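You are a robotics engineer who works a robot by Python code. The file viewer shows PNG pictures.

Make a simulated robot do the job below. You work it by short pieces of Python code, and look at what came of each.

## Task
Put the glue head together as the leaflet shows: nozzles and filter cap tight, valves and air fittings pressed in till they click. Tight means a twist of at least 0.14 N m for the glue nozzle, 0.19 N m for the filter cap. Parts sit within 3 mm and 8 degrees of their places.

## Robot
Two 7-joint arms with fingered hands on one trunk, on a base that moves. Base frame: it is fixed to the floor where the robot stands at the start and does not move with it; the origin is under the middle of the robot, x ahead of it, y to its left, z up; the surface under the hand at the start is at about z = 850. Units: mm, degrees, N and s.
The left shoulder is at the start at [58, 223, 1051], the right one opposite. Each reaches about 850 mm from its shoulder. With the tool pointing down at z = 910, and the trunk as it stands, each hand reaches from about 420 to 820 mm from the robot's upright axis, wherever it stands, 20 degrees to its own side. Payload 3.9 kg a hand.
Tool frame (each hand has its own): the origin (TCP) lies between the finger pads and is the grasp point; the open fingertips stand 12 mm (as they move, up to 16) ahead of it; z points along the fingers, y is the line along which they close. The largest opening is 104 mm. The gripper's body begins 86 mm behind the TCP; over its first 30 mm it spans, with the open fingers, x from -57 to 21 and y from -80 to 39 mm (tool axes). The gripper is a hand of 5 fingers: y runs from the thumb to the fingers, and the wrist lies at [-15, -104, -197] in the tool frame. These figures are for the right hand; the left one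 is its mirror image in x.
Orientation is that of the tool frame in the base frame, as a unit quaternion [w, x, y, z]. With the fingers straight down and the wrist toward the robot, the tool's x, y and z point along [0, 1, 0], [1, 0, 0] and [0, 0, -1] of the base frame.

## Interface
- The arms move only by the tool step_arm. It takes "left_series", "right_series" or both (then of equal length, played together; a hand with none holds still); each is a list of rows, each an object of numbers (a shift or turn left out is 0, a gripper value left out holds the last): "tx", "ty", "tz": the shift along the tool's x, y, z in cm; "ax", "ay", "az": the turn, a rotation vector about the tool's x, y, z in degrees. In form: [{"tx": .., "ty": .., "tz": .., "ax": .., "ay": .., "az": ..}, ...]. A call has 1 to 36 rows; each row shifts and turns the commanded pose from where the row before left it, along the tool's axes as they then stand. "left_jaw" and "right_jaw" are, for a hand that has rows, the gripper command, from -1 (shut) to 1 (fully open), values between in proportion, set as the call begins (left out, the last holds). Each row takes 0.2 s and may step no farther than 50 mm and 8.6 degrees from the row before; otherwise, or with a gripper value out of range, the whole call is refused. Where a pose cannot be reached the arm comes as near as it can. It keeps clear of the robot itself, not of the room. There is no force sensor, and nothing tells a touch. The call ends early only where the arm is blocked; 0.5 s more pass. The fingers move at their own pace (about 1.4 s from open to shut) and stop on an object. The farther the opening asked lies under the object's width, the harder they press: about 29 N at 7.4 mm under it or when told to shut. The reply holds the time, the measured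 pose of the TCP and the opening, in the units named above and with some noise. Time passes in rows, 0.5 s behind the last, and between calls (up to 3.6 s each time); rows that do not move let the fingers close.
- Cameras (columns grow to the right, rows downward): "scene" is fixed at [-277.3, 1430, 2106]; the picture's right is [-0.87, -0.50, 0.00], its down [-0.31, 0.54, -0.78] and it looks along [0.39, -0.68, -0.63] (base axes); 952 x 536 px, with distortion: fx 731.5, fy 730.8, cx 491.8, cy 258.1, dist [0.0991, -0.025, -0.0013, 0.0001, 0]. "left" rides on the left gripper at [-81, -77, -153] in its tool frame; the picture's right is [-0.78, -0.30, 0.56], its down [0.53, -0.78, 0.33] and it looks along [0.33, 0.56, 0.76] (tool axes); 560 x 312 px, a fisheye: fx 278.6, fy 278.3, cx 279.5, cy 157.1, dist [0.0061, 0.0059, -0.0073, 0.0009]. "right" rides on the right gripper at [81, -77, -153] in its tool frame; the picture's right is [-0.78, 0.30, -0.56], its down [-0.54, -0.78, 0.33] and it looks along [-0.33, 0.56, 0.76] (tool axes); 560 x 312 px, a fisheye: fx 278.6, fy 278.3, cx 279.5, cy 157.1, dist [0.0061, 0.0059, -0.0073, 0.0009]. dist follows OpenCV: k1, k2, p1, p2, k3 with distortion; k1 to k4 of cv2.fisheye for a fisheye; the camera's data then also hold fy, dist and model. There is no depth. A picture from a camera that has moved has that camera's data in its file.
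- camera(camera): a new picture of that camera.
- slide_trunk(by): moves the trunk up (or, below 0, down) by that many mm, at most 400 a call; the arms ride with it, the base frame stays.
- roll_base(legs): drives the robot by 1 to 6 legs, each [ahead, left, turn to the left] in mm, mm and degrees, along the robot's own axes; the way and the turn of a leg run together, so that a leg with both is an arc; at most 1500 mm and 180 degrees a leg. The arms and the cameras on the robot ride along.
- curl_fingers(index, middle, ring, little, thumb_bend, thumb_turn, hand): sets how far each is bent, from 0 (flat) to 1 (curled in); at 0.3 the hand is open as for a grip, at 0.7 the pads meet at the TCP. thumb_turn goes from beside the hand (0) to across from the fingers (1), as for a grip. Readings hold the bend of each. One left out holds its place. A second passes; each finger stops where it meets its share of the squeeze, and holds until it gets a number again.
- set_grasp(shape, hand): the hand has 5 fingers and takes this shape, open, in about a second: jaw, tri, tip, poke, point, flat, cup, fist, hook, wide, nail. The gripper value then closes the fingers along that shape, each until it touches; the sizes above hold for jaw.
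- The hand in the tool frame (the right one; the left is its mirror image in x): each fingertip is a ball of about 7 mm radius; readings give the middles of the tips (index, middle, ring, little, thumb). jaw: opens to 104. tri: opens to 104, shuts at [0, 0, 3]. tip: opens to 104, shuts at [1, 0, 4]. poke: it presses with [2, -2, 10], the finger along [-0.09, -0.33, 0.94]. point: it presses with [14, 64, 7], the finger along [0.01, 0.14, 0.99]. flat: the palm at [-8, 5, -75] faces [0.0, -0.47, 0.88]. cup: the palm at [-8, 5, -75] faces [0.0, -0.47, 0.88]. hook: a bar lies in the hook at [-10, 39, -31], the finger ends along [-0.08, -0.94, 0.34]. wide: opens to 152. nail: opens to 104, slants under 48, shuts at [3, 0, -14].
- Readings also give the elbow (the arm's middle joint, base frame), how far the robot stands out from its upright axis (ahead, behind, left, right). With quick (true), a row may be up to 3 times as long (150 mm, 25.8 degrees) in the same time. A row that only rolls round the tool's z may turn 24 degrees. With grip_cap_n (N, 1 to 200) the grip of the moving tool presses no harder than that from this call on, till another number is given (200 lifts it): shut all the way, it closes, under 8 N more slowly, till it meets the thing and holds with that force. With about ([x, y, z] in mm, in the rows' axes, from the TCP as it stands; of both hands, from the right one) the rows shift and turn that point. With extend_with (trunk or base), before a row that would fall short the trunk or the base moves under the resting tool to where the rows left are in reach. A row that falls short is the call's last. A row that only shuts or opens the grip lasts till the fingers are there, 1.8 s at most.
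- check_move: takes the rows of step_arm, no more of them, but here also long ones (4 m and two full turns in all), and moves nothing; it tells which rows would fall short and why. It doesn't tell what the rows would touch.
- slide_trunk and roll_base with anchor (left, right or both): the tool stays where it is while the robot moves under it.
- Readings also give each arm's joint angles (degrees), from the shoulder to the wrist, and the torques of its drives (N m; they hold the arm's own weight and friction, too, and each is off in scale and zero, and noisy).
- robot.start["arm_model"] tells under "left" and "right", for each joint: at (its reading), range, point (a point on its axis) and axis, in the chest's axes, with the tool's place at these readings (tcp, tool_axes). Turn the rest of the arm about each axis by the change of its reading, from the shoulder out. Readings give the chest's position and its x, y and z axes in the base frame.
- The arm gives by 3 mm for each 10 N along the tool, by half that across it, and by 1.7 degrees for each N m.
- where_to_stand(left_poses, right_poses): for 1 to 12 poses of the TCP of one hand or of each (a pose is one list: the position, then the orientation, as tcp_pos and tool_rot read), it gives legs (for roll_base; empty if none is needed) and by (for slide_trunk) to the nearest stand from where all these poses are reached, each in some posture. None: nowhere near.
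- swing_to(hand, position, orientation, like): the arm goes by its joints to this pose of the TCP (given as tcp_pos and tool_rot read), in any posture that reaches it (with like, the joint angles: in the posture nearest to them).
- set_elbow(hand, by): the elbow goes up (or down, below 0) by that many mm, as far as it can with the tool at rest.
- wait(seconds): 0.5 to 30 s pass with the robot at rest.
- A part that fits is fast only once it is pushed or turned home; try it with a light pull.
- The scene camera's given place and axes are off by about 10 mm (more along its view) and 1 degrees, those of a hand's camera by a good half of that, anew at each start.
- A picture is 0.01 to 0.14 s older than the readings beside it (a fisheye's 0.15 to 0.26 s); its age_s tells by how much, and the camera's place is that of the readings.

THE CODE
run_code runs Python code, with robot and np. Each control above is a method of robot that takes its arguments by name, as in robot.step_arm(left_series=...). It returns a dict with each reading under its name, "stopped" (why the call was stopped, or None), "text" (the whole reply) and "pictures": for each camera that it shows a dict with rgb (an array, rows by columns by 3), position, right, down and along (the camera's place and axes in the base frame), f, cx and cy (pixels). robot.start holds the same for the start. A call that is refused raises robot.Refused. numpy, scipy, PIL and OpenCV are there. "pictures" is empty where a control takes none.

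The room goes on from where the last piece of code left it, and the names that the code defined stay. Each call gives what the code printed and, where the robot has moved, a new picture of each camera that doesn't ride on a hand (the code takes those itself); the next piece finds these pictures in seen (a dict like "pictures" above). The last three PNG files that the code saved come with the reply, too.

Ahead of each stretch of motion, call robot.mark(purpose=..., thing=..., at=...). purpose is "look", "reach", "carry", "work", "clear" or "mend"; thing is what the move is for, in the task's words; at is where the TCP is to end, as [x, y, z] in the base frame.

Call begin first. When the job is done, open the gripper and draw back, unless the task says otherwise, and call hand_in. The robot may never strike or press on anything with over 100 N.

Request:
begin()

```text
The code runs in /workdir/runs/start0.
time: 0.0
left_tcp_pos: [423.0, 391.2, 1104.2]
left_tool_rot: [0.0, 0.707, 0.707, -0.001]
left_width: 103.7
left_shape: jaw
left_bend: [0.3, 0.3, 0.3, 0.3, 0.3, 0.97]
left_fingertips: [[-6.4, 57.8, 2.8], [10.8, 58.6, 4.1], [28.3, 59.7, 0.2], [44.0, 57.0, -18.5], [-0.9, -58.8, 2.1]]
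left_joint angles: [92.8, 67.2, -26.4, 107.7, 80.8, -115.3, 29.4]
left_joint torques: [9.04, 1.57, 4.2, -0.58, -0.25, 0.59, -0.06]
left_elbow: [194.6, 520.6, 1047.8]
right_tcp_pos: [437.4, 7.1, 1184.5]
right_tool_rot: [-0.001, 0.709, 0.705, 0.0]
right_width: 103.6
right_shape: jaw
right_bend: [0.3, 0.3, 0.3, 0.3, 0.3, 0.97]
right_fingertips: [[6.3, 58.3, 3.7], [-11.5, 59.4, 4.1], [-28.1, 59.1, 0.0], [-43.2, 57.3, -18.5], [0.1, -59.8, 1.8]]
right_joint angles: [130.5, 11.2, -63.2, 88.4, 82.6, -115.2, 74.2]
right_joint torques: [13.81, 2.05, 4.54, -2.45, -0.63, 0.24, 0.0]
right_elbow: [330.5, -269.2, 1223.1]
trunk travel left (down, up): [-175.0, 216.0]
robot x, y, heading: [-0.6, 2.4, 0.0]
stands out: [513.0, 424.0, 600.0, 338.0]
chest position: [19.5, 1.6, 1055.9]
chest axes: [[0.9858, -0.0003, -0.168], [0.0, 1.0, -0.0018], [0.168, 0.0018, 0.9858]]
at 0 s; pictures: scene
```

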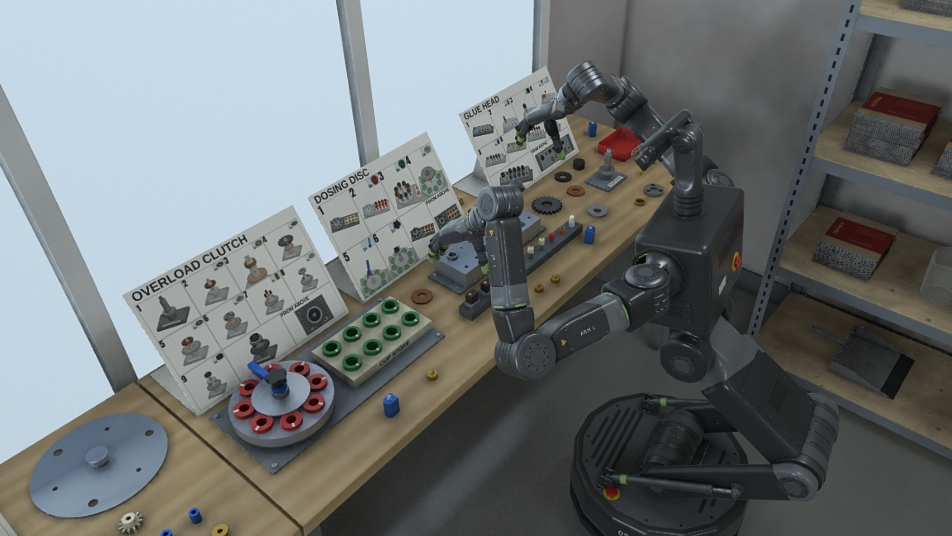

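```python
from PIL import Image
import cv2, json
print(robot.start.keys())
print(json.dumps(robot.start['arm_model']))
for c in ['left','right']:
    r=robot.camera(camera=c)
    p=r['pictures'][c]
    print({k:v for k,v in p.items() if k!='rgb'})
    Image.fromarray(p['rgb']).resize((1680,936),Image.LANCZOS).save(f'{c}.png')
p=robot.start['pictures']['scene']
print({k:v for k,v in p.items() if k!='rgb'})
Image.fromarray(p['rgb']).crop((400,50,700,340)).resize((1500,1450),Image.LANCZOS).save('s.png')
```

```text
dict_keys(['stopped', 'text', 'time', 'left_tcp_pos', 'left_tool_rot', 'left_width', 'left_shape', 'left_bend', 'left_fingertips', 'left_joint angles', 'left_joint torques', 'left_elbow', 'right_tcp_pos', 'right_tool_rot', 'right_width', 'right_shape', 'right_bend', 'right_fingertips', 'right_joint angles', 'right_joint torques', 'right_elbow', 'trunk travel left (down, up)', 'robot x, y, heading', 'stands out', 'chest position', 'chest axes', 'pictures', 'arm_model'])
{"left": {"at": [92.84, 67.23, -26.41, 107.69, 80.76, -115.32, 29.42], "range": [[-66.0, 170.0], [-23.0, 147.0], [-147.0, 147.0], [2.0, 144.0], [-164.0, 164.0], [-115.0, 115.0], [-172.0, 172.0]], "point": [[38.3, 151.6, 0.7], [38.3, 221.1, 0.8], [76.2, 311.8, 2.9], [172.1, 519.8, 26.1], [203.9, 493.1, 115.8], [251.0, 401.5, 293.8], [291.0, 401.6, 256.0]], "axis": [[0.0003, -1.0, -0.0018], [-0.051, -0.0018, 0.9987], [-0.3862, -0.9222, -0.0214], [0.8476, -0.3456, -0.4028], [-0.2295, 0.4457, -0.8653], [-0.3363, -0.8706, -0.3592], [-0.7274, -0.0021, 0.6862]], "slides": [false, false, false, false, false, false, false], "tcp": [387.1, 387.0, 116.8], "tool_axes": [[-0.0008, 1.0, 0.0022], [0.9858, 0.0004, 0.168], [0.168, 0.0023, -0.9858]]}, "right": {"at": [130.5, 11.16, -63.24, 88.35, 82.6, -115.22, 74.24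], "range": [[-66.0, 170.0], [-23.0, 147.0], [-147.0, 147.0], [2.0, 144.0], [-164.0, 164.0], [-115.0, 115.0], [-172.0, 172.0]], "point": [[38.4, -155.5, 0.1], [38.4, -225.0, 0.0], [111.6, -244.1, 62.7], [279.3, -271.2, 218.1], [280.7, -191.5, 276.5], [251.8, -12.7, 374.0], [291.8, -12.6, 336.3]], "axis": [[0.0003, -1.0, -0.0018], [0.6506, 0.0016, -0.7594], [0.7451, -0.1945, 0.638], [-0.647, -0.4431, 0.6206], [-0.1405, 0.8692, 0.4741], [0.6598, -0.2748, 0.6994], [0.7277, 0.0016, -0.6859]], "slides": [false, false, false, false, false, false, false], "tcp": [387.9, 2.7, 197.2], "tool_axes": [[0.0011, 1.0, 0.0035], [0.9857, -0.0016, 0.1684], [0.1684, 0.0033, -0.9857]]}}
{'position': array([ 347.5,  309.4, 1258.6]), 'right': array([-0.2953, -0.7763, -0.5569]), 'down': array([-0.778 ,  0.5337, -0.3313]), 'along': array([ 0.5544,  0.3354, -0.7616]), 'f': 278.6, 'cx': 279.5, 'cy': 157.1, 'fy': 278.3, 'dist': array([ 0.0061,  0.0059, -0.0073,  0.0009]), 'model': 'fisheye', 'age_s': 0.241}
{'position': array([ 361.2,   88. , 1338.2]), 'right': array([ 0.2954, -0.7764,  0.5569]), 'down': array([-0.7789, -0.5332, -0.3303]), 'along': array([ 0.5533, -0.3362, -0.7621]), 'f': 278.6, 'cx': 279.5, 'cy': 157.1, 'fy': 278.3, 'dist': array([ 0.0061,  0.0059, -0.0073,  0.0009]), 'model': 'fisheye', 'age_s': 0.212}
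{'position': array([-277.3, 1430. , 2106. ]), 'right': array([-0.8684, -0.4959,  0.    ]), 'down': array([-0.3108,  0.5442, -0.7793]), 'along': array([ 0.3865, -0.6767, -0.6267]), 'f': 731.5, 'cx': 491.8, 'cy': 258.1, 'fy': 730.8, 'dist': array([ 0.0991, -0.025 , -0.0013,  0.0001,  0.    ]), 'model': 'radial', 'age_s': 0.071}
at 0 s; pictures: left.png, right.png, s.png
```

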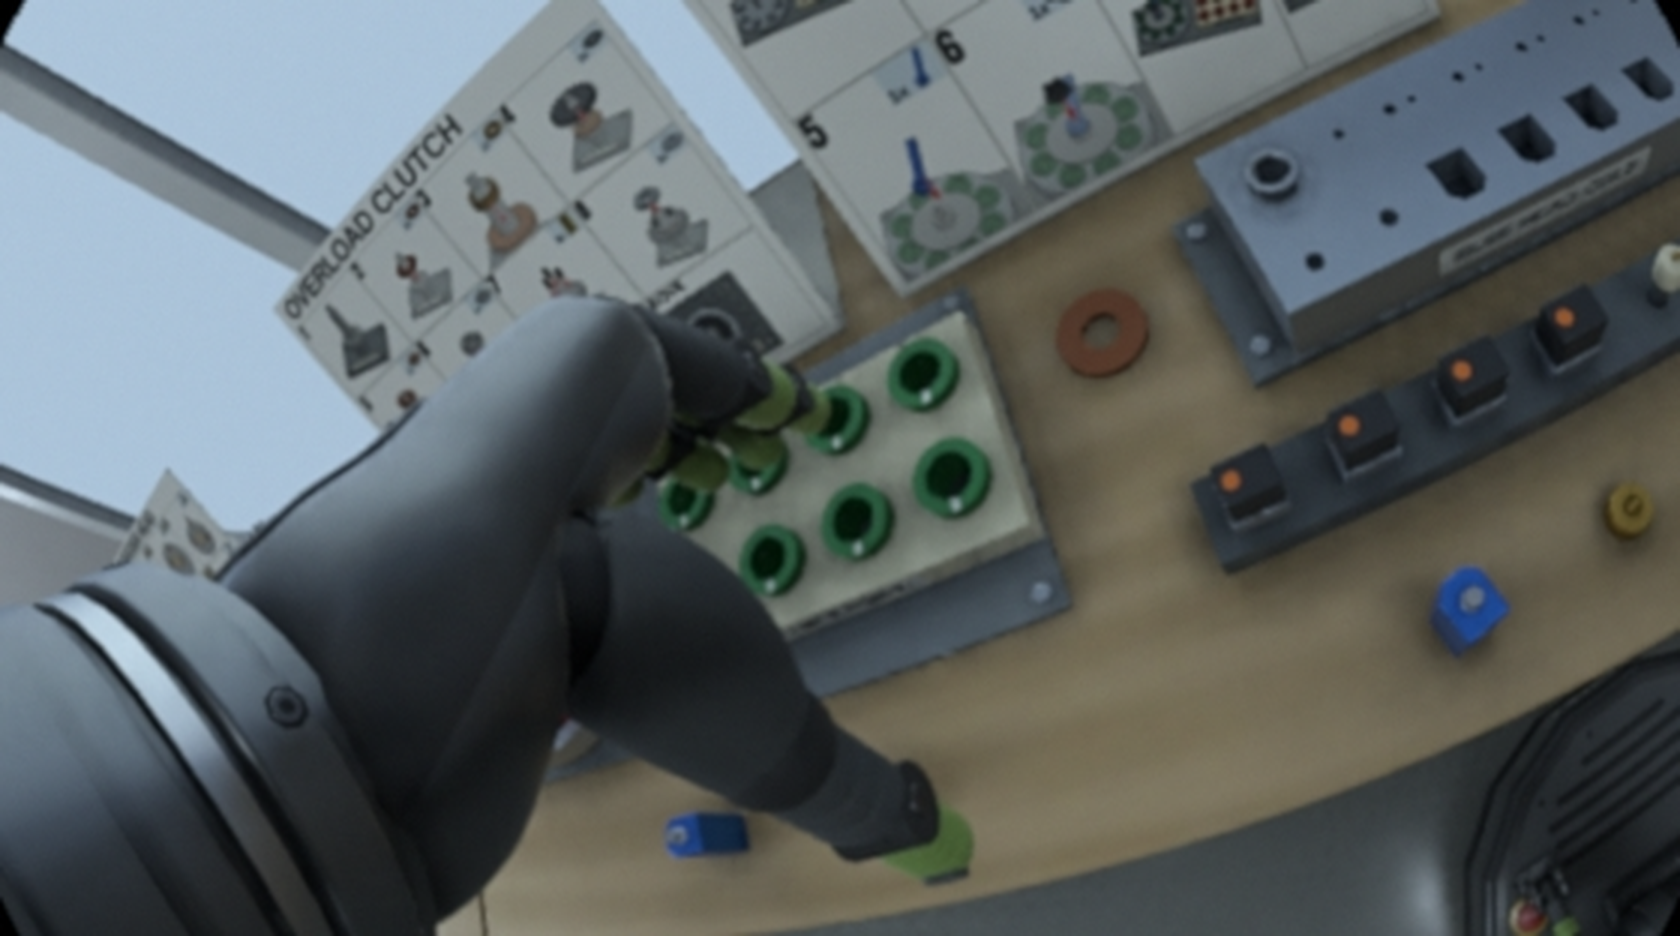

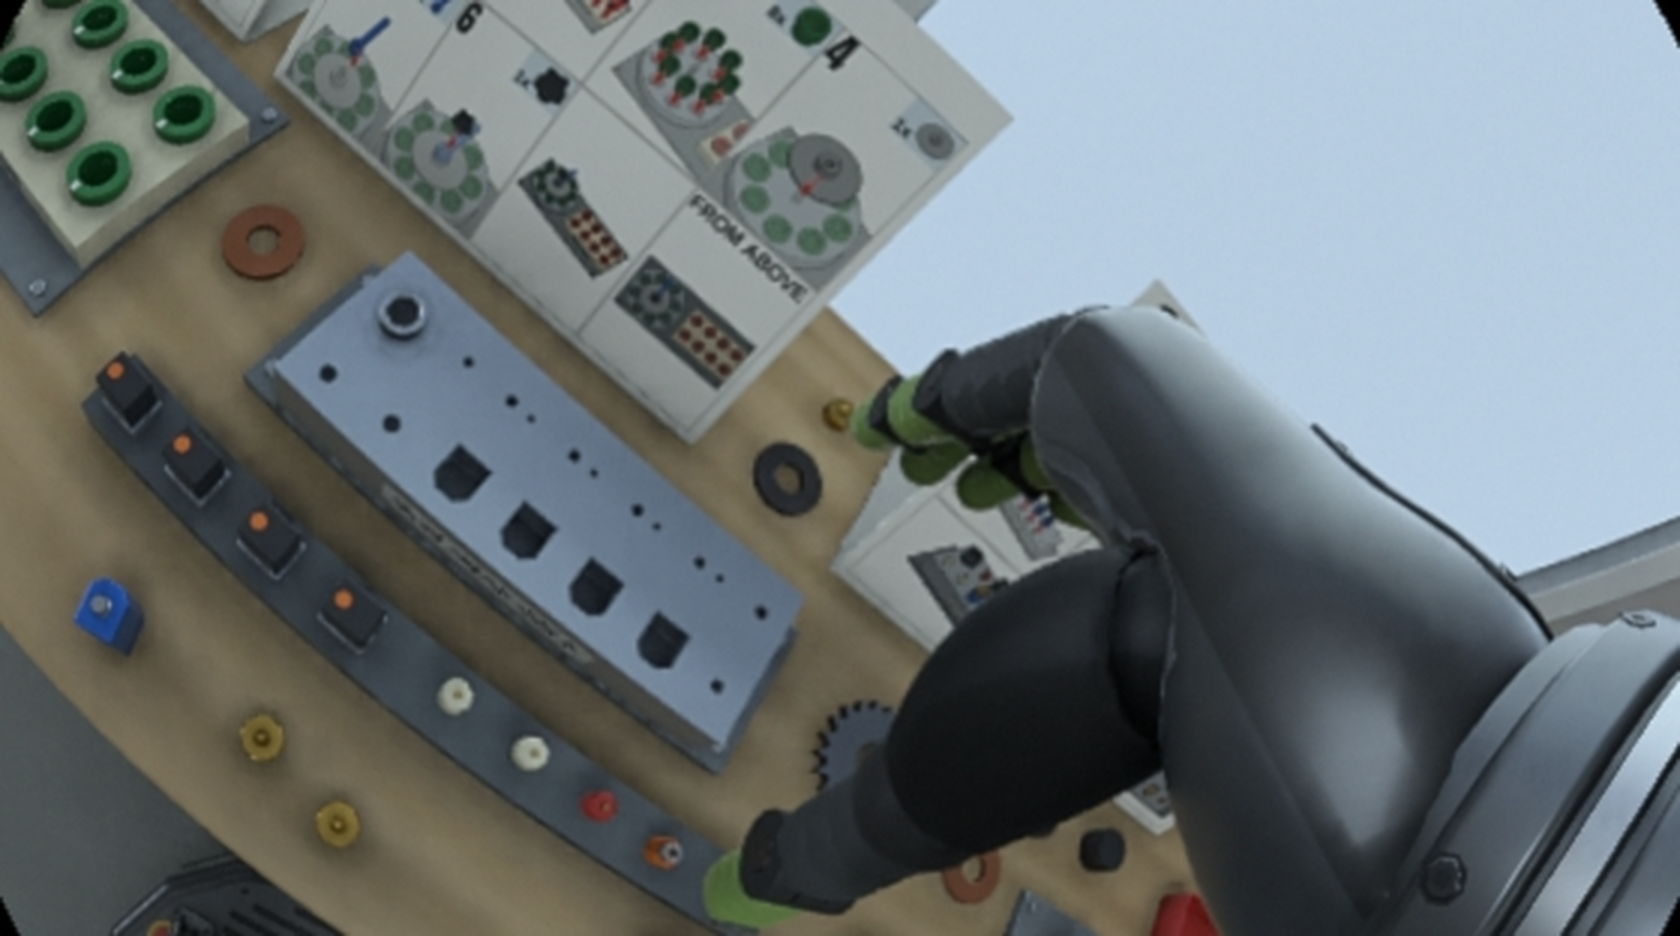

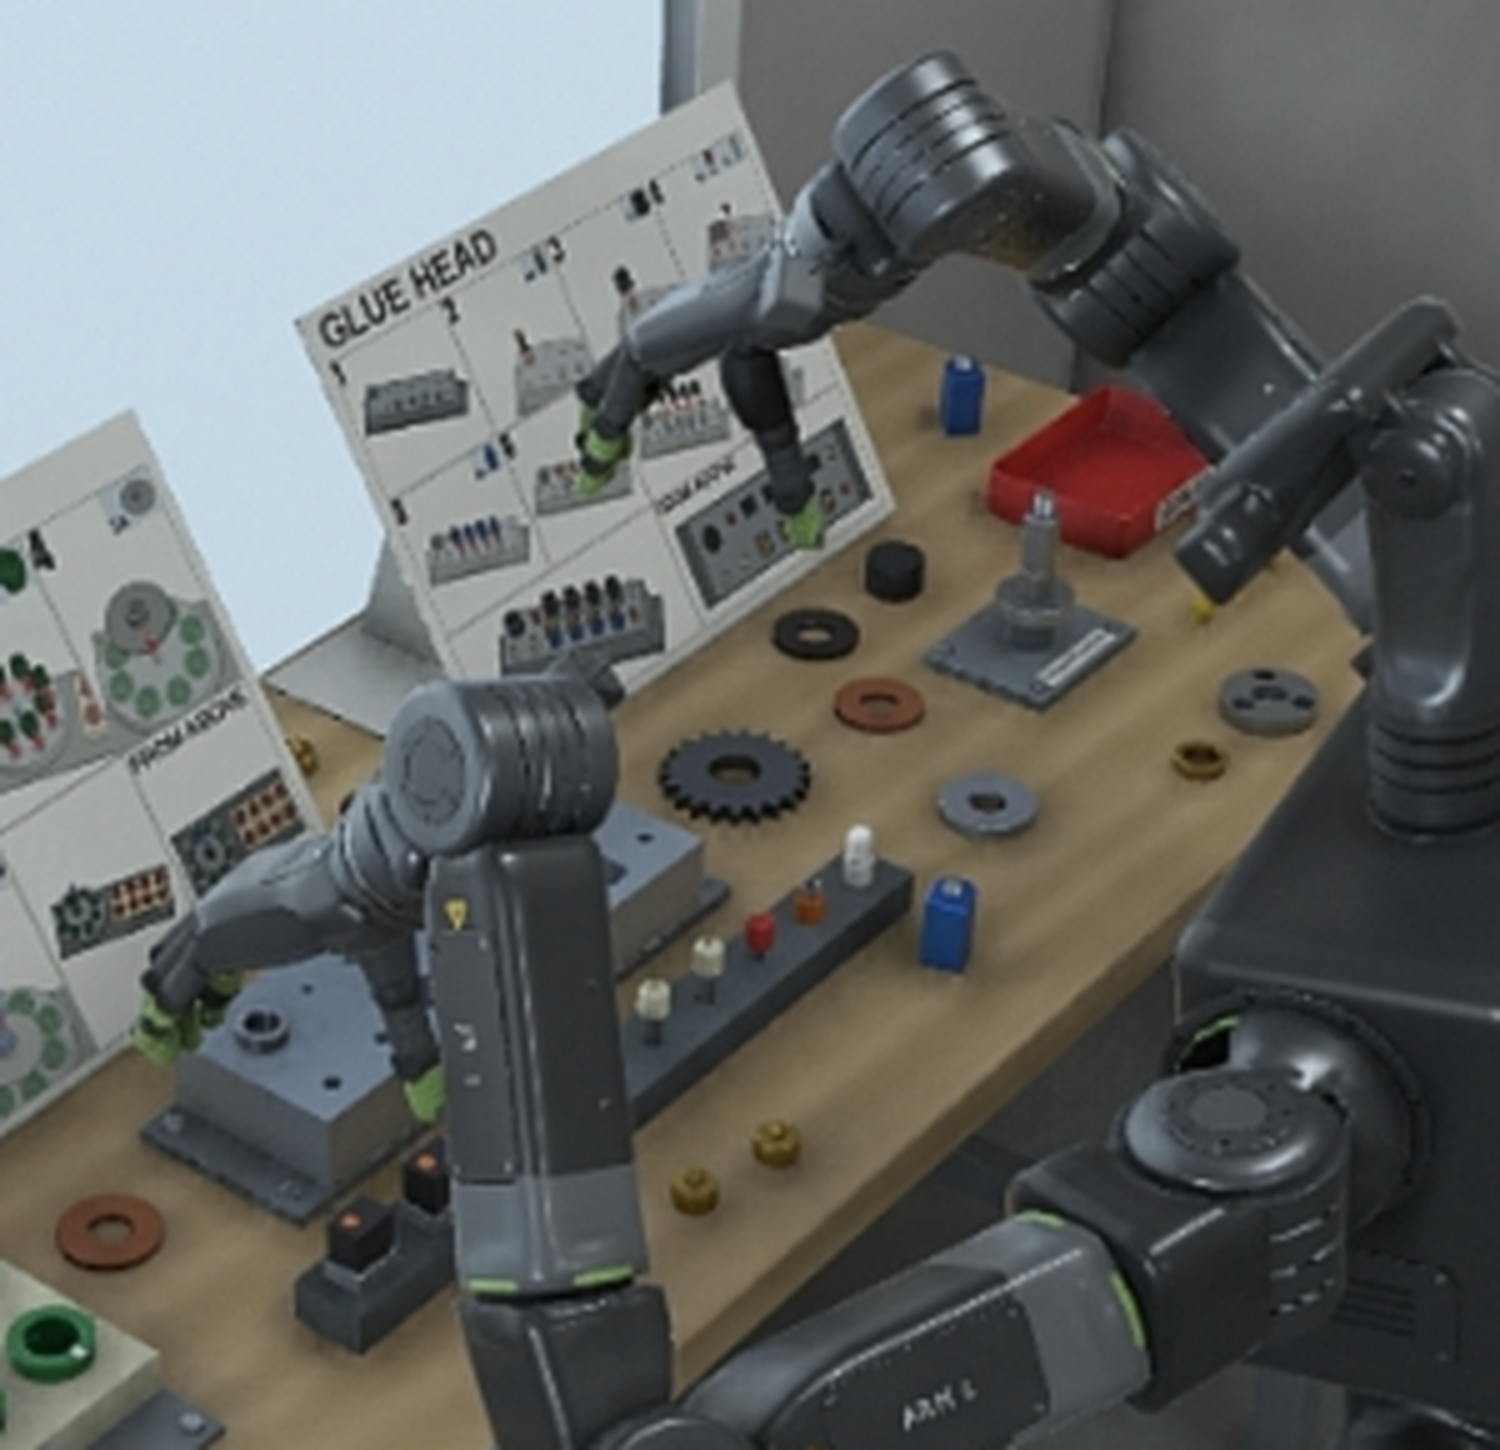

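```python
import os, pickle
from scipy.spatial.transform import Rotation as Rot, Slerp
from scipy.optimize import least_squares
np.set_printoptions(precision=2, suppress=True, linewidth=160)
def q2R(q): return Rot.from_quat([q[1],q[2],q[3],q[0]]).as_matrix()
def R2q(R):
    q=Rot.from_matrix(R).as_quat(); return [float(q[3]),float(q[0]),float(q[1]),float(q[2])]
def camR(p):
    R=np.array([p['right'],p['down'],p['along']]).T
    u,s,vt=np.linalg.svd(R); return u@vt
def Kof(p): return np.array([[p['f'],0,p['cx']],[0,p['fy'],p['cy']],[0,0,1.]])
def ray(p,uv):
    uv=np.array(uv,float).reshape(-1,1,2)
    if p['model']=='fisheye':
        x=(uv[:,0,0]-p['cx'])/p['f']; y=(uv[:,0,1]-p['cy'])/p['fy']
        td=np.hypot(x,y)+1e-12; t=td.copy(); k=p['dist']
        for _ in range(10):
            t=td/(1+k[0]*t**2+k[1]*t**4+k[2]*t**6+k[3]*t**8)
        d=np.stack([np.sin(t)*x/td,np.sin(t)*y/td,np.cos(t)],1)
    else:
        n=cv2.undistortPoints(uv,Kof(p),np.array(p['dist']))[:,0]
        d=np.c_[n,np.ones(len(n))]; d/=np.linalg.norm(d,axis=1)[:,None]
    return d@camR(p).T
def proj(p,X):
    X=np.array(X,float).reshape(-1,3); c=(X-p['position'])@camR(p)
    k=p['dist']
    if p['model']=='fisheye':
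        r=np.hypot(c[:,0],c[:,1])+1e-12; t=np.arctan2(r,c[:,2])
        td=t*(1+k[0]*t**2+k[1]*t**4+k[2]*t**6+k[3]*t**8)
        return np.stack([p['f']*td*c[:,0]/r+p['cx'],p['fy']*td*c[:,1]/r+p['cy']],1)
    x=c[:,0]/c[:,2]; y=c[:,1]/c[:,2]; r2=x*x+y*y
    m=1+k[0]*r2+k[1]*r2**2+k[4]*r2**3
    xd=x*m+2*k[2]*x*y+k[3]*(r2+2*x*x); yd=y*m+k[2]*(r2+2*y*y)+2*k[3]*x*y
    return np.stack([p['f']*xd+p['cx'],p['fy']*yd+p['cy']],1)
def onz(p,uv,z):
    d=ray(p,uv); t=(z-p['position'][2])/d[:,2]; return p['position']+d*t[:,None]
def tri(obs):
    A=np.zeros((3,3)); b=np.zeros(3)
    for p,uv in obs:
        d=ray(p,uv)[0]; M=np.eye(3)-np.outer(d,d); A+=M; b+=M@p['position']
    X=np.linalg.solve(A,b)
    return X,[np.round(proj(p,X)[0]-np.array(uv),1) for p,uv in obs]
PICS={}
def snap(c,name=None,n=4):
    ims=[];ps=[];rs=[]
    for i in range(n):
        r=robot.camera(camera=c); p=r['pictures'][c]; ims.append(p['rgb'].astype(np.float32)); ps.append(p); rs.append(r)
    p=dict(ps[-1]); p['rgb']=np.clip(np.mean(ims,0),0,255).astype(np.uint8); p['rgbf']=np.mean(ims,0)
    for k in ['position','right','down','along']: p[k]=np.mean([q[k] for q in ps],0)
    if c!='scene' and c+'_tcp_pos' in rs[0]:
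        p['tcp']=np.mean([r[c+'_tcp_pos'] for r in rs],0)
        p['R']=Rot.from_matrix([q2R(r[c+'_tool_rot']) for r in rs]).mean().as_matrix()
    p['cam']=c; p['read']={k:v for k,v in rs[-1].items() if k!='pictures'}
    if name: PICS[name]=p
    return p
def ortho(p,z,x0,x1,y0,y1,s=3,grid=20,fn=None):
    # top view: up=+x, left=+y
    W=int((y1-y0)*s);H=int((x1-x0)*s)
    ys=y1-(np.arange(W)+.5)/s; xs=x1-(np.arange(H)+.5)/s
    Y,X=np.meshgrid(ys,xs); uv=proj(p,np.stack([X.ravel(),Y.ravel(),np.full(X.size,z)],1)).astype(np.float32)
    im=cv2.remap(p['rgb'],uv[:,0].reshape(H,W),uv[:,1].reshape(H,W),cv2.INTER_CUBIC)
    if grid:
        for y in np.arange(np.ceil(y0/grid)*grid,y1,grid):
            u=int((y1-y)*s); cv2.line(im,(u,0),(u,10),(255,255,0),1); cv2.putText(im,str(int(y)),(u-12,22),0,.38,(255,255,0),1)
            for x in np.arange(np.ceil(x0/grid)*grid,x1,grid): cv2.circle(im,(u,int((x1-x)*s)),1,(255,255,0),-1)
        for x in np.arange(np.ceil(x0/grid)*grid,x1,grid):
            v=int((x1-x)*s); cv2.line(im,(0,v),(10,v),(255,255,0),1); cv2.putText(im,str(int(x)),(12,v+4),0,.38,(255,255,0),1)
    if fn: Image.fromarray(im).save(fn)
    return im
def crop(p,u0,v0,u1,v1,s,fn=None,grid=10,gam=1.0):
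    im=p['rgb'][v0:v1,u0:u1]
    if gam!=1: im=(255*(im/255.)**gam).astype(np.uint8)
    im=cv2.resize(im,None,fx=s,fy=s,interpolation=cv2.INTER_CUBIC)
    if grid:
        for u in range(int(np.ceil(u0/grid)*grid),u1,grid):
            a=int((u-u0+.5)*s); cv2.line(im,(a,0),(a,8),(255,255,0),1); cv2.putText(im,str(u),(a-12,20),0,.38,(255,255,0),1)
        for v in range(int(np.ceil(v0/grid)*grid),v1,grid):
            a=int((v-v0+.5)*s); cv2.line(im,(0,a),(8,a),(255,255,0),1); cv2.putText(im,str(v),(10,a+4),0,.38,(255,255,0),1)
    if fn: Image.fromarray(im).save(fn)
    return im
S0=snap('scene','S0',6); L0=snap('left','L0',6); R0=snap('right','R0',6)
print(R0['read'].keys(), R0['read'].get('time'))
def u3(u,v): return ((u+.5)/3-.5,(v+.5)/3-.5)
def us(u,v): return ((u+.5)/5-.5+400,(v+.5)/5-.5+50)
for nm,a,b,c in [('filterboss',(1271,170),(402,312),(263,1022)),('hole',(1315,261),(328,373),(332,1083)),('ring',(1102,330),(262,240),(111,1228)),('v1dot',(1231,481),(115,370),(350,1221)),('noz',(1631,505),(262,738),(697,1180))]:
    print(nm,tri([(L0,u3(*a)),(R0,u3(*b))]),tri([(L0,u3(*a)),(R0,u3(*b)),(S0,us(*c))]))
for uv in [(297,320),(730,80),(895,510),(465,680)]:
    print(onz(S0,us(*uv),850),onz(S0,us(*uv),1050))
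ortho(S0,850,200,900,-700,900,1.1,100,'a.png')
ortho(R0,850,250,800,-400,450,2,50,'b.png')
```

```text
dict_keys(['stopped', 'text', 'taken']) None
filterboss (array([591.64, 184.94, 919.81]), [array([2.4, 2. ]), array([ 0.9, -2.6])]) (array([575.06, 183.94, 925.39]), [array([9.2, 6.1]), array([-3.9,  3. ]), array([-7.2, -4.7])])
hole (array([540.28, 198.53, 911.48]), [array([2.6, 2.3]), array([ 1. , -2.9])]) (array([527.49, 196.57, 911.48]), [array([9.1, 7.8]), array([-2.6,  3.6]), array([-7.9, -4.4])])
ring (array([603.78, 301.91, 869.68]), [array([2.3, 1.9]), array([ 0.8, -2.5])]) (array([593.84, 300.95, 865.21]), [array([6.4, 7. ]), array([-2.2,  2.6]), array([-6.6, -5.3])])
v1dot (array([468.41, 292.11, 924.68]), [array([3. , 3.1]), array([ 1.2, -3.4])]) (array([459.37, 290.71, 916.77]), [array([ 8.4, 10.2]), array([-0.8,  3.9]), array([-8.1, -4.1])])
noz (array([366.05, 130.28, 866.32]), [array([3.6, 4.2]), array([ 1.6, -4.6])]) (array([355.15, 122.96, 852.07]), [array([ 8.2, 10.6]), array([3.1, 4. ]), array([-9.4, -1. ])])
[[1013.36 -591.08  850.  ]] [[ 807.84 -269.25 1050.  ]]
[[  922.92 -1108.39   850.  ]] [[ 731.8  -704.19 1050.  ]]
[[ 527.09 -561.39  850.  ]] [[ 399.   -244.29 1050.  ]]
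[[ 674.29 -241.28  850.  ]] [[ 522.77   24.85 1050.  ]]
at 0 s; pictures: a.png, b.png
```

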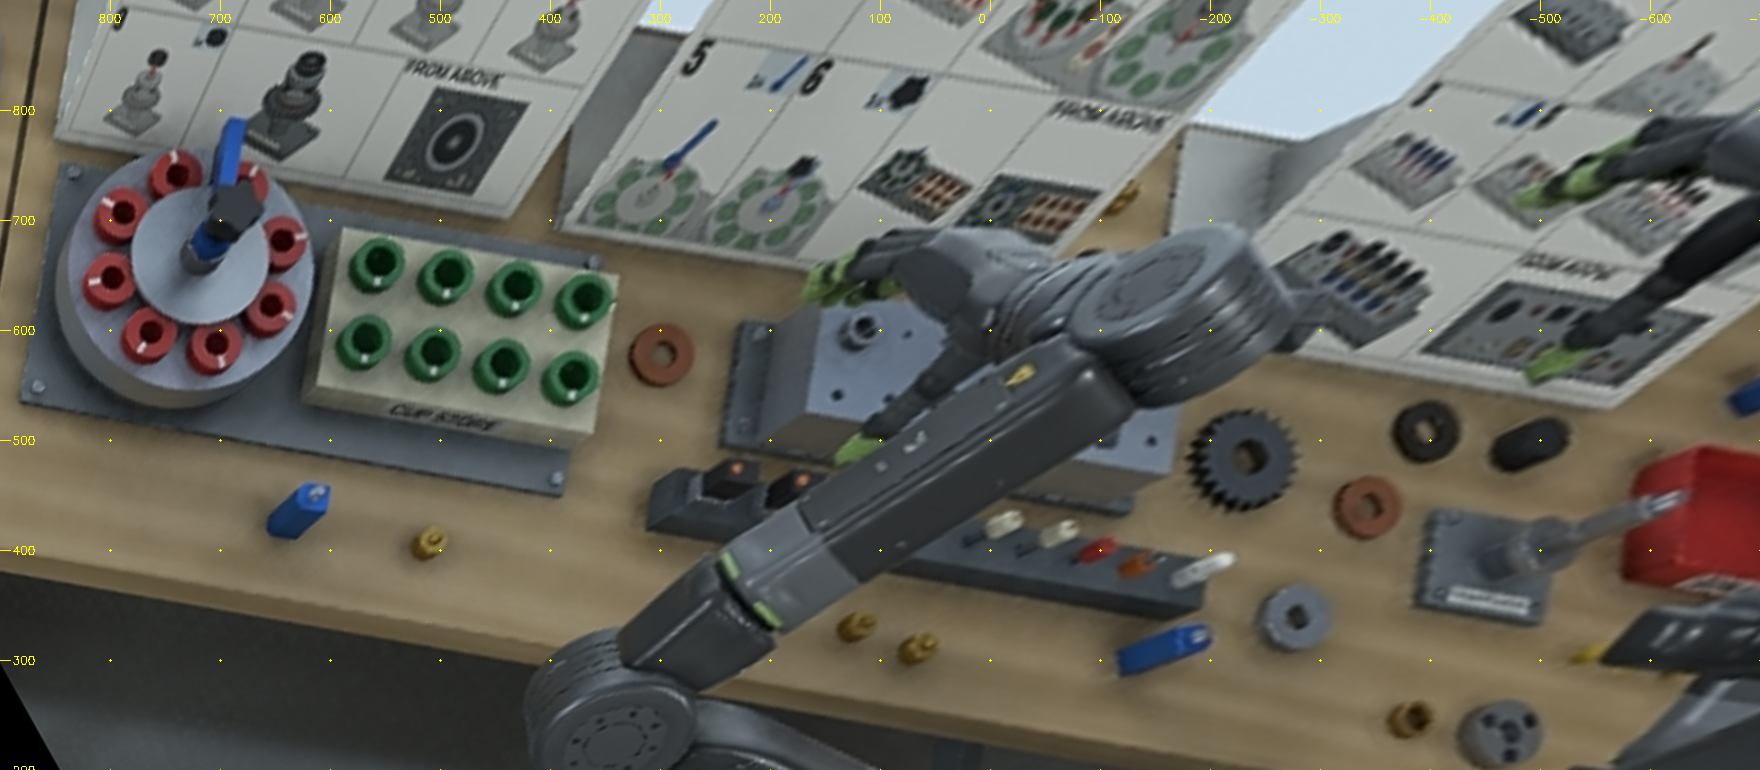

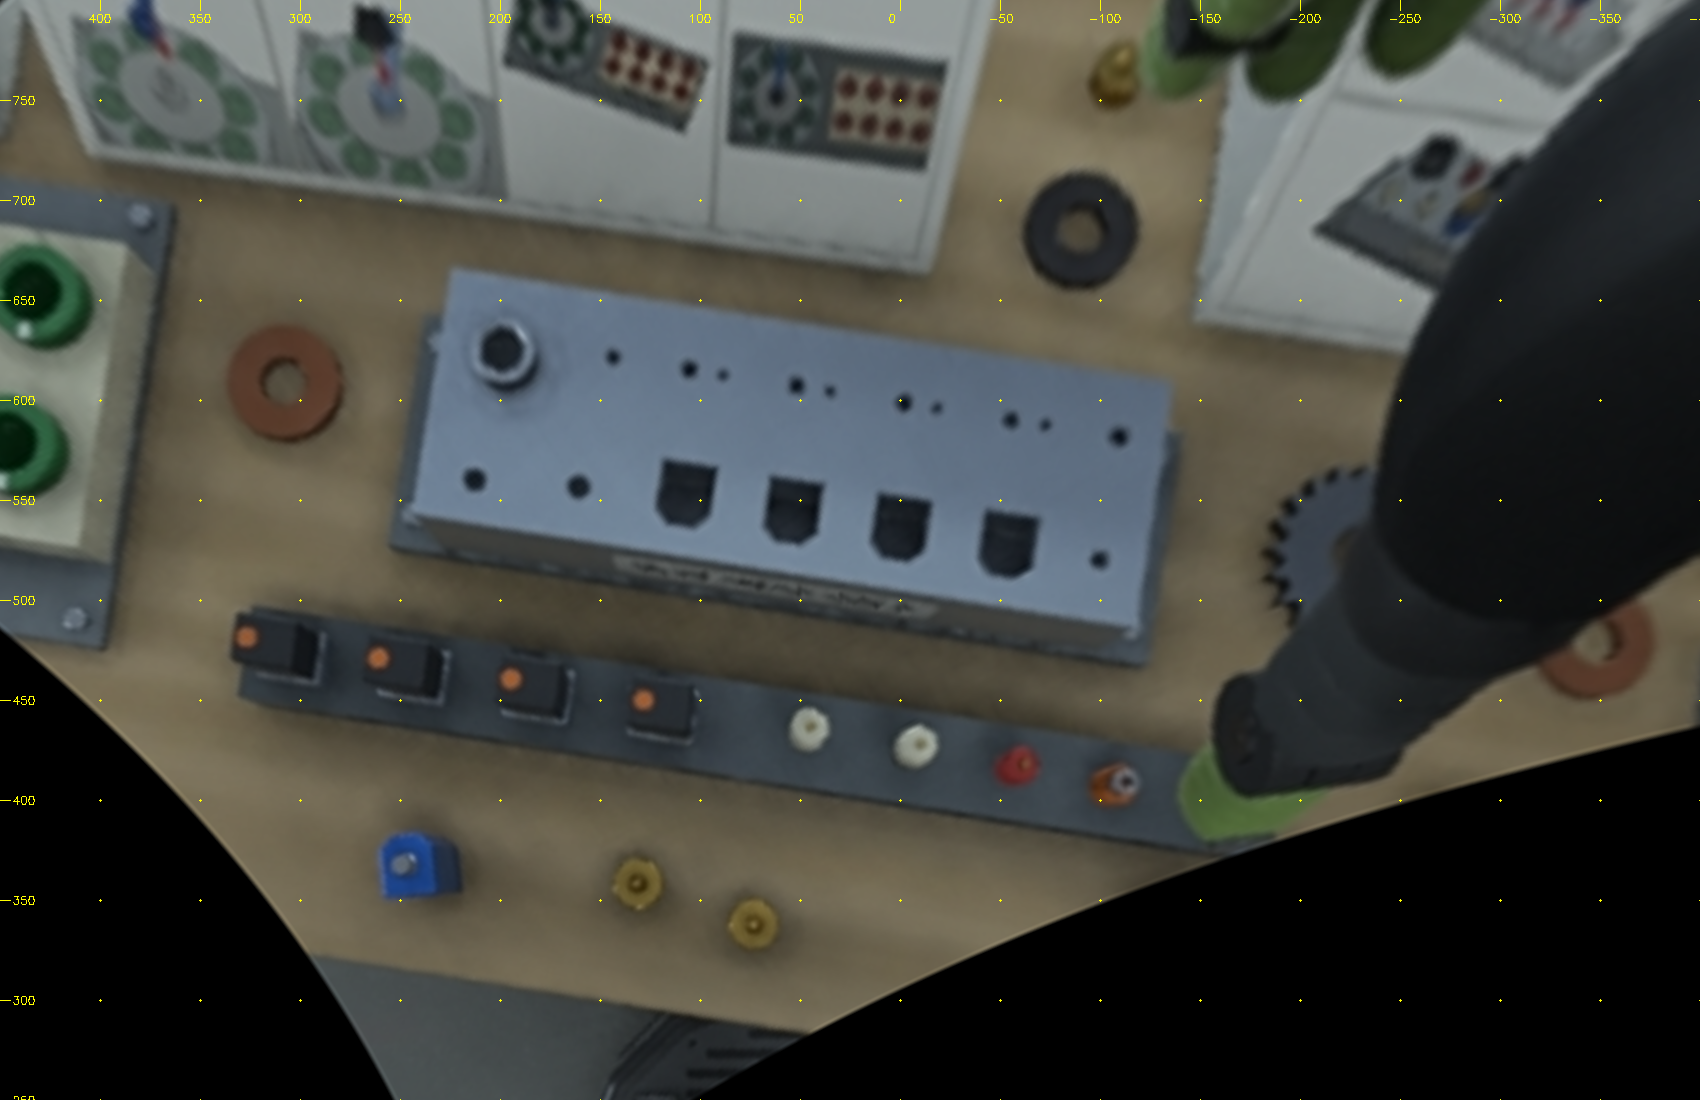

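```python
def lf(x):
    A=np.array([x[0],x[1],852]); yaw,tilt,w,h=x[2:]
    u=np.array([np.sin(np.radians(yaw)),-np.cos(np.radians(yaw)),0]); n=np.array([np.cos(np.radians(yaw)),np.sin(np.radians(yaw)),0])
    v=n*np.sin(np.radians(tilt))+np.array([0,0,1])*np.cos(np.radians(tilt))
    return A,u,v,w,h
def res(x):
    A,u,v,w,h=lf(x)
    r=[proj(S0,A+v*h)[0]-us(297,320),proj(S0,A+v*h+u*w)[0]-us(730,80),proj(S0,A+u*w)[0]-us(895,510),(proj(R0,A+[15,0,0])[0]-u3(835,570))*.5]
    return np.concatenate(r+[[ (x[2]+9)*1.]])
s=least_squares(res,[620,-150,-9,25,420,300]); print(s.x,s.fun)
LA,Lu,Lv,Lw,Lh=lf(s.x); Ln=np.cross(Lu,Lv); Lc=LA+Lu*Lw/2+Lv*Lh/2; print(Lc,Ln,LA+Lv*Lh,LA+Lv*Lh+Lu*Lw)
def rect(p,A,u,v,w,h,s=3,fn=None):
    a=(np.arange(int(w*s))+.5)/s; b=h-(np.arange(int(h*s))+.5)/s
    Aa,Bb=np.meshgrid(a,b); X=A+Aa[...,None]*u+Bb[...,None]*v
    uv=proj(p,X.reshape(-1,3)).astype(np.float32).reshape(*Aa.shape,2)
    im=cv2.remap(p['rgb'],uv[...,0],uv[...,1],cv2.INTER_LANCZOS4)
    if fn: Image.fromarray(im).save(fn)
    return im
rect(S0,LA-Lu*10-Lv*10,Lu,Lv,Lw+20,Lh+20,3,'a.png')
print(R0['read'])
```

```text
[ 611.98 -150.46  -10.82   29.28  418.9   292.25] [-0.96 -0.19  0.97  0.29 -1.6  -1.07 -0.9   2.39 -1.82]
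[ 642.85 -369.6   979.45] [-0.86  0.16  0.49] [ 752.37 -177.29 1106.91] [ 673.73 -588.75 1106.91]
{'stopped': None, 'text': 'taken', 'taken': ''}
at 0 s; pictures: a.png
```

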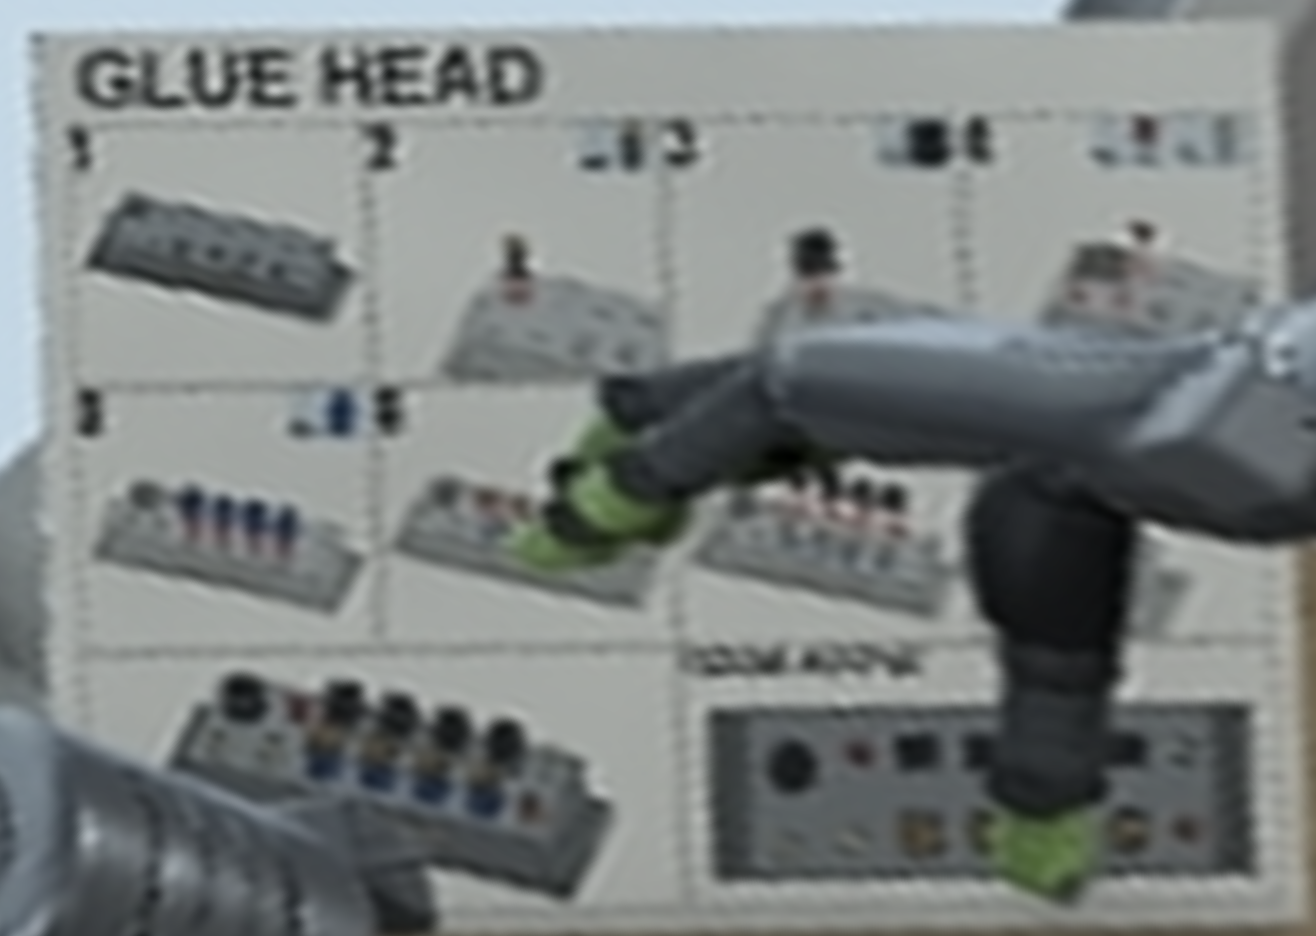

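```python
ST=dict(robot.start); AM=robot.start['arm_model']
CMD={h:[np.array(ST[h+'_tcp_pos'],float),q2R(ST[h+'_tool_rot'])] for h in ['left','right']}
CAMT={}
for h,p in [('left',L0),('right',R0)]:
    t,R=CMD[h]; CAMT[h]=(R.T@(p['position']-t),R.T@camR(p)); print(CAMT[h])
RD=np.array([[0,1,0],[1,0,0],[0,0,-1.]]).T
def Rz(a): return Rot.from_euler('z',a,degrees=True).as_matrix()
def Rx(a): return Rot.from_euler('x',a,degrees=True).as_matrix()
def Ry(a): return Rot.from_euler('y',a,degrees=True).as_matrix()
def ori(yaw=0,pitch=0,roll=0):
    # pitch>0: fingers point forward ; roll about the base-forward axis
    return Rz(yaw)@Ry(-pitch)@Rx(roll)@RD
def vcam(h,t,R):
    p=dict(R0 if h=='right' else L0); c,Rc=CAMT[h]; p['position']=t+R@c; M=R@Rc
    p['right'],p['down'],p['along']=M.T; return p
def fk(h,q,full=False):
    m=AM[h]; T=np.eye(4); pts=[]
    for i in range(7):
        a=np.array(m['axis'][i]); a=a/np.linalg.norm(a); pt=np.array(m['point'][i])
        pts.append((T@np.r_[pt,1])[:3])
        Ri=Rot.from_rotvec(a*np.radians(q[i]-m['at'][i])).as_matrix(); Ti=np.eye(4); Ti[:3,:3]=Ri; Ti[:3,3]=pt-Ri@pt; T=T@Ti
    t=(T@np.r_[m['tcp'],1])[:3]; R=T[:3,:3]@np.array(m['tool_axes']).T
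    return (t,R,np.array(pts)) if full else (t,R)
def chest(st=None):
    st=st or ST; return np.array(st['chest position']),np.array(st['chest axes']).T
def ik(h,t,R,q0=None,ch=None,w=0.02):
    c,C=ch or chest(); tt=C.T@(t-c); RR=C.T@R
    q0=np.array(q0 if q0 is not None else ST[h+'_joint angles'],float); rg=np.array(AM[h]['range'])
    def f(q):
        a,b=fk(h,q); return np.r_[a-tt,np.degrees(Rot.from_matrix(b@RR.T).as_rotvec())*3,(q-q0)*w]
    s=least_squares(f,np.clip(q0,rg[:,0]+.1,rg[:,1]-.1),bounds=(rg[:,0],rg[:,1]),max_nfev=60)
    return s.x,np.linalg.norm(s.fun[:6])
mask=np.zeros((312,560),np.uint8)
cv2.fillPoly(mask,[(np.array([(845,420),(940,345),(1090,300),(1200,320),(1400,470),(1520,570),(1680,600),(1680,936),(1200,936),(1130,790),(900,870),(830,915),(700,930),(700,870),(760,810),(880,760),(920,660),(1080,550),(900,490)])/3).astype(np.int32)],1)
from scipy.ndimage import distance_transform_edt, map_coordinates
free=np.pad(1-mask,1); sd=(distance_transform_edt(free)-distance_transform_edt(1-free))[1:-1,1:-1]
G=np.array([LA+Lu*a+Lv*b for a in np.linspace(10,410,9) for b in np.linspace(8,265,6)])
def cost(x,G=G,pr=False):
    t=x[:3]; R=ori(*x[3:]); p=vcam('right',t,R); uv=proj(p,G)
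    cl=np.clip(uv,[0,0],[559,311]); d=map_coordinates(sd,[cl[:,1],cl[:,0]],order=1)-np.linalg.norm(uv-cl,axis=1)
    su=np.linalg.norm(proj(p,G+Lu)-uv,axis=1); sv=np.linalg.norm(proj(p,G+Lv)-uv,axis=1)
    clear=min((t+R@np.array(k)-LA)@Ln for k in [[0,65,10],[-45,60,0],[0,-60,10]])
    if pr: print(d.min(),su.min(),su.mean(),sv.min(),sv.mean(),clear)
    return np.sum(np.minimum(d-2,0)**2)*.02-100*(np.log(su).mean()+np.log(sv).mean()+.3*np.log(su.min())+.3*np.log(sv.min()))+np.maximum(60-clear,0)**2+np.maximum(990-t[2],0)**2+0.004*np.sum(x[3:]**2)
from scipy.optimize import minimize
rng=np.random.default_rng(0); out=[]
for i in range(14):
    s=minimize(cost,np.array([500,-420,1080,0,30,0])+rng.normal(size=6)*[50,80,40,30,20,30],method='Powell',options=dict(maxfev=1500))
    out.append((s.fun,s.x))
for f,x in sorted(out,key=lambda a:a[0])[:6]:
    print(round(f,1),x,ik('right',x[:3],ori(*x[3:]))); cost(x,pr=True)
```

```text
(array([ -82.02,  -75.72, -154.18]), array([[-0.78,  0.53,  0.34],
       [-0.29, -0.78,  0.56],
       [ 0.56,  0.33,  0.76]]))
(array([  80.68,  -76.87, -153.48]), array([[-0.77, -0.54, -0.33],
       [ 0.3 , -0.78,  0.56],
       [-0.56,  0.33,  0.76]]))
85.6 [ 494.59 -462.84  998.77  -34.2    18.67   25.64] (array([114.56,  97.41, -88.15, 119.  ,  60.87, -55.16,  68.19]), np.float64(0.02512113130931921))
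-8.788441438652832 0.5301932614945638 0.79093856771976 0.7030572472046973 0.8635533141096848 74.09434687115969
85.6 [ 496.13 -463.95  999.9   -33.98   17.83   25.56] (array([114.44,  96.82, -87.56, 117.93,  62.41, -55.73,  67.06]), np.float64(0.024614831977400733))
-9.027031318889119 0.5271431261545153 0.7923293360961814 0.6984828489752335 0.8647337257540562 72.46687499158642
86.6 [ 490.18 -436.03 1008.53  -38.3    18.84   23.04] (array([113.12,  93.19, -84.02, 124.6 ,  54.62, -66.95,  78.41]), np.float64(0.024641173814773605))
-9.918232199005285 0.5927106743187271 0.7919034125354991 0.6606257504538836 0.8552341308215299 88.66411034169603
90.7 [ 518.78 -480.98 1013.08  -24.     25.23   21.99] (array([113.81,  96.19, -88.09, 111.26,  67.54, -44.66,  50.52]), np.float64(0.02515697840049243))
-11.355080107597407 0.49590983618667533 0.7910993558293945 0.7230060241217353 0.8691461896747888 59.91999088855
92.3 [ 483.75 -409.81  989.92  -46.27   15.24   29.05] (array([110.91,  92.12, -85.23, 130.16,  49.62, -71.02,  94.83]), np.float64(0.026623930747118826))
-19.460737362815777 0.6239058891168529 0.8029616252433228 0.6662999971233863 0.8586805993503291 90.42210781389902
103.6 [ 524.05 -480.98 1052.01  -19.22   25.06   15.27] (array([114.56,  91.37, -80.87, 107.5 ,  71.44, -54.22,  42.03]), np.float64(0.023058233555470403))
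-18.092078906948377 0.5121065093142774 0.7677017207117472 0.6420869391576922 0.8262582764731711 73.55600505132668
at 0 s; pictures: none, as the robot has not moved
```

```python
LOG=[]
def upd(r):
    for k,v in r.items():
        if k!='pictures': ST[k]=v
    LOG.append({k:v for k,v in r.items() if k!='pictures'})
    return r
def pose(h): return np.array(ST[h+'_tcp_pos'],float),q2R(ST[h+'_tool_rot'])
def ypr(R):
    a=Rot.from_matrix(R@RD.T).as_euler('ZYX',degrees=True); return np.array([a[0],-a[1],a[2]])
def rep(h):
    t,R=pose(h); c,C=CMD[h]
    print(f"[{ST['time']:.1f}] {h} tcp",t,'ypr',ypr(R),'err',t-c,'rerr',np.degrees(Rot.from_matrix(R@C.T).as_rotvec()),'w',ST[h+'_width'],'stopped',ST['stopped'])
    print('    q',ST[h+'_joint angles'],'tq',ST[h+'_joint torques'])
def rows_from(t,R,poses):
    rows=[]
    for t1,R1 in poses:
        d=R.T@(t1-t)/10; a=np.degrees(Rot.from_matrix(R.T@R1).as_rotvec())
        rows.append(dict(tx=float(d[0]),ty=float(d[1]),tz=float(d[2]),ax=float(a[0]),ay=float(a[1]),az=float(a[2]))); t,R=t1,R1
    return rows
def path(t0,R0_,wps,v=40,w=7,blend=0,ease=True,nmin=1):
    # polyline through wps [(t,R)], corners rounded, eased at both ends
    P=[(np.array(t0,float),R0_)]+[(np.array(t,float),R) for t,R in wps]
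    L=[max(np.linalg.norm(P[i+1][0]-P[i][0])/v,np.degrees(Rot.from_matrix(P[i][1].T@P[i+1][1]).magnitude())/w,1e-6) for i in range(len(P)-1)]
    S=np.r_[0,np.cumsum(L)]; tot=S[-1]
    sl=Slerp(S,Rot.from_matrix([p[1] for p in P])); T=np.array([p[0] for p in P])
    def pos(s):
        out=np.array([np.interp(s,S,T[:,k]) for k in range(3)])
        for i in range(1,len(P)-1):
            b=min(blend,L[i-1]/2,L[i]/2)
            if b>0 and abs(s-S[i])<b:
                a=T[i]-(T[i]-T[i-1])*b/L[i-1]; c=T[i]+(T[i+1]-T[i])*b/L[i]; u=(s-S[i]+b)/(2*b)
                out=(1-u)**2*a+2*u*(1-u)*T[i]+u*u*c
        return out
    n=max(nmin,int(np.ceil(tot+(1.3 if ease and tot>1.5 else 0))))
    ws=np.ones(n)
    if ease and n>=3:
        ws[0]=.55; ws[-1]=.35
        if n>=5: ws[-2]=.8
    ss=np.minimum(np.cumsum(ws)/ws.sum()*tot,tot)
    return [(pos(s),sl(s).as_matrix()) for s in ss]
def play(h,poses,jaw=None,show=True,**kw):
    r=None
    while poses:
        part,poses=poses[:36],poses[36:]
        a={h+'_series':rows_from(*CMD[h],part)}
        if jaw is not None: a[h+'_jaw']=float(jaw)
        r=upd(robot.step_arm(**a,**kw)); CMD[h]=[part[-1][0].copy(),part[-1][1].copy()]
        if r['stopped']: print('STOPPED',r['text']); break
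    if show: rep(h)
    return r
def go(h,wps,jaw=None,v=40,w=7,blend=1.2,ease=True,nmin=1,show=True,**kw):
    return play(h,path(*CMD[h],wps,v,w,blend,ease,nmin),jaw,show,**kw)
def chk(h,wps,**kw):
    ps=path(*CMD[h],wps,**kw)
    if len(ps)>36: ps=[ps[i] for i in np.linspace(0,len(ps)-1,36).astype(int)]
    r=robot.check_move(**{h+'_series':rows_from(*CMD[h],ps)}); print(r['text']); return r
_snap=snap
def snap(c,name=None,n=4):
    p=_snap(c,name,n)
    if c!='scene': p['tcp'],p['R']=pose(c); p['cmd']=[a.copy() for a in CMD[c]]; p['tips']=np.array(ST[c+'_fingertips'])
    return p
for h,p in [('left',L0),('right',R0)]: p['tcp'],p['R']=pose(h); p['tips']=np.array(ST[h+'_fingertips'])
wp=[(np.array([492,-440,1020.]),ori(-37,19,23))]
r=chk('right',wp); print(r.keys())
```

```text
every row is in reach
right fingertips at the last pose, as now bent (base frame): [[540.0, -469.0, 1040.0], [534.0, -483.0, 1033.0], [524.0, -497.0, 1031.0], [507.0, -511.0, 1041.0], [449.0, -408.0, 1001.0]]
dict_keys(['stopped', 'text', 'every row is in reach', 'right fingertips at the last pose, as now bent (base frame)', 'pictures'])
at 0 s; pictures: scene
```

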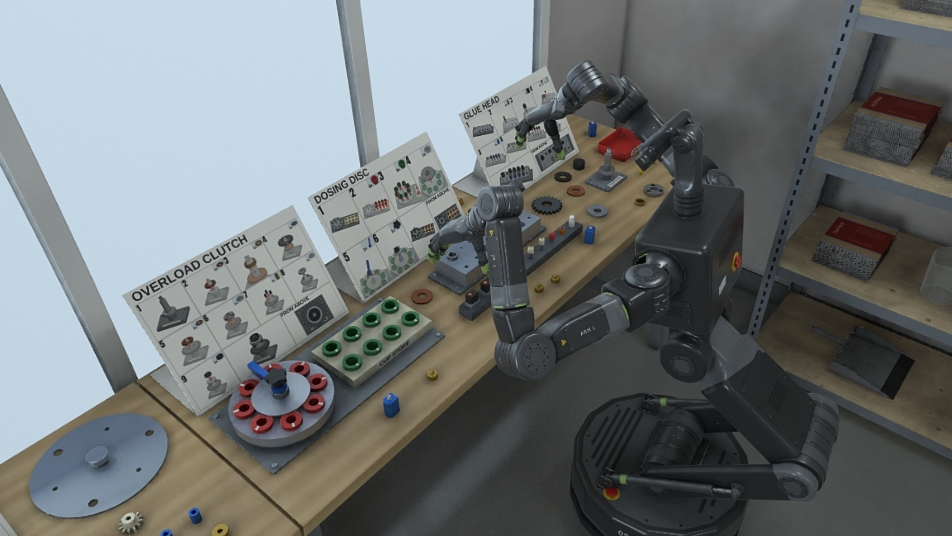

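```python
robot.mark(purpose='look',thing='glue head leaflet',at=[492,-440,1020])
go('right',wp)
R1=snap('right','R1',16); S1=snap('scene','S1',8)
crop(R1,0,0,560,312,3,'a.png',20)
rect(R1,LA-Lu*15-Lv*15,Lu,Lv,Lw+30,Lh+30,4,'b.png')
```

```text
[4.0] right tcp [ 492.9 -440.3 1021.5] ypr [-36.74  19.3   22.94] err [ 0.9 -0.3  1.5] rerr [-0.22 -0.21  0.24] w 103.4 stopped None
    q [116.2, 93.0, -85.1, 122.5, 57.3, -66.2, 74.4] tq [7.58, -4.06, 6.95, -0.87, -0.58, 0.55, 0.04]
at 4 s; pictures: scene, a.png, b.png
```

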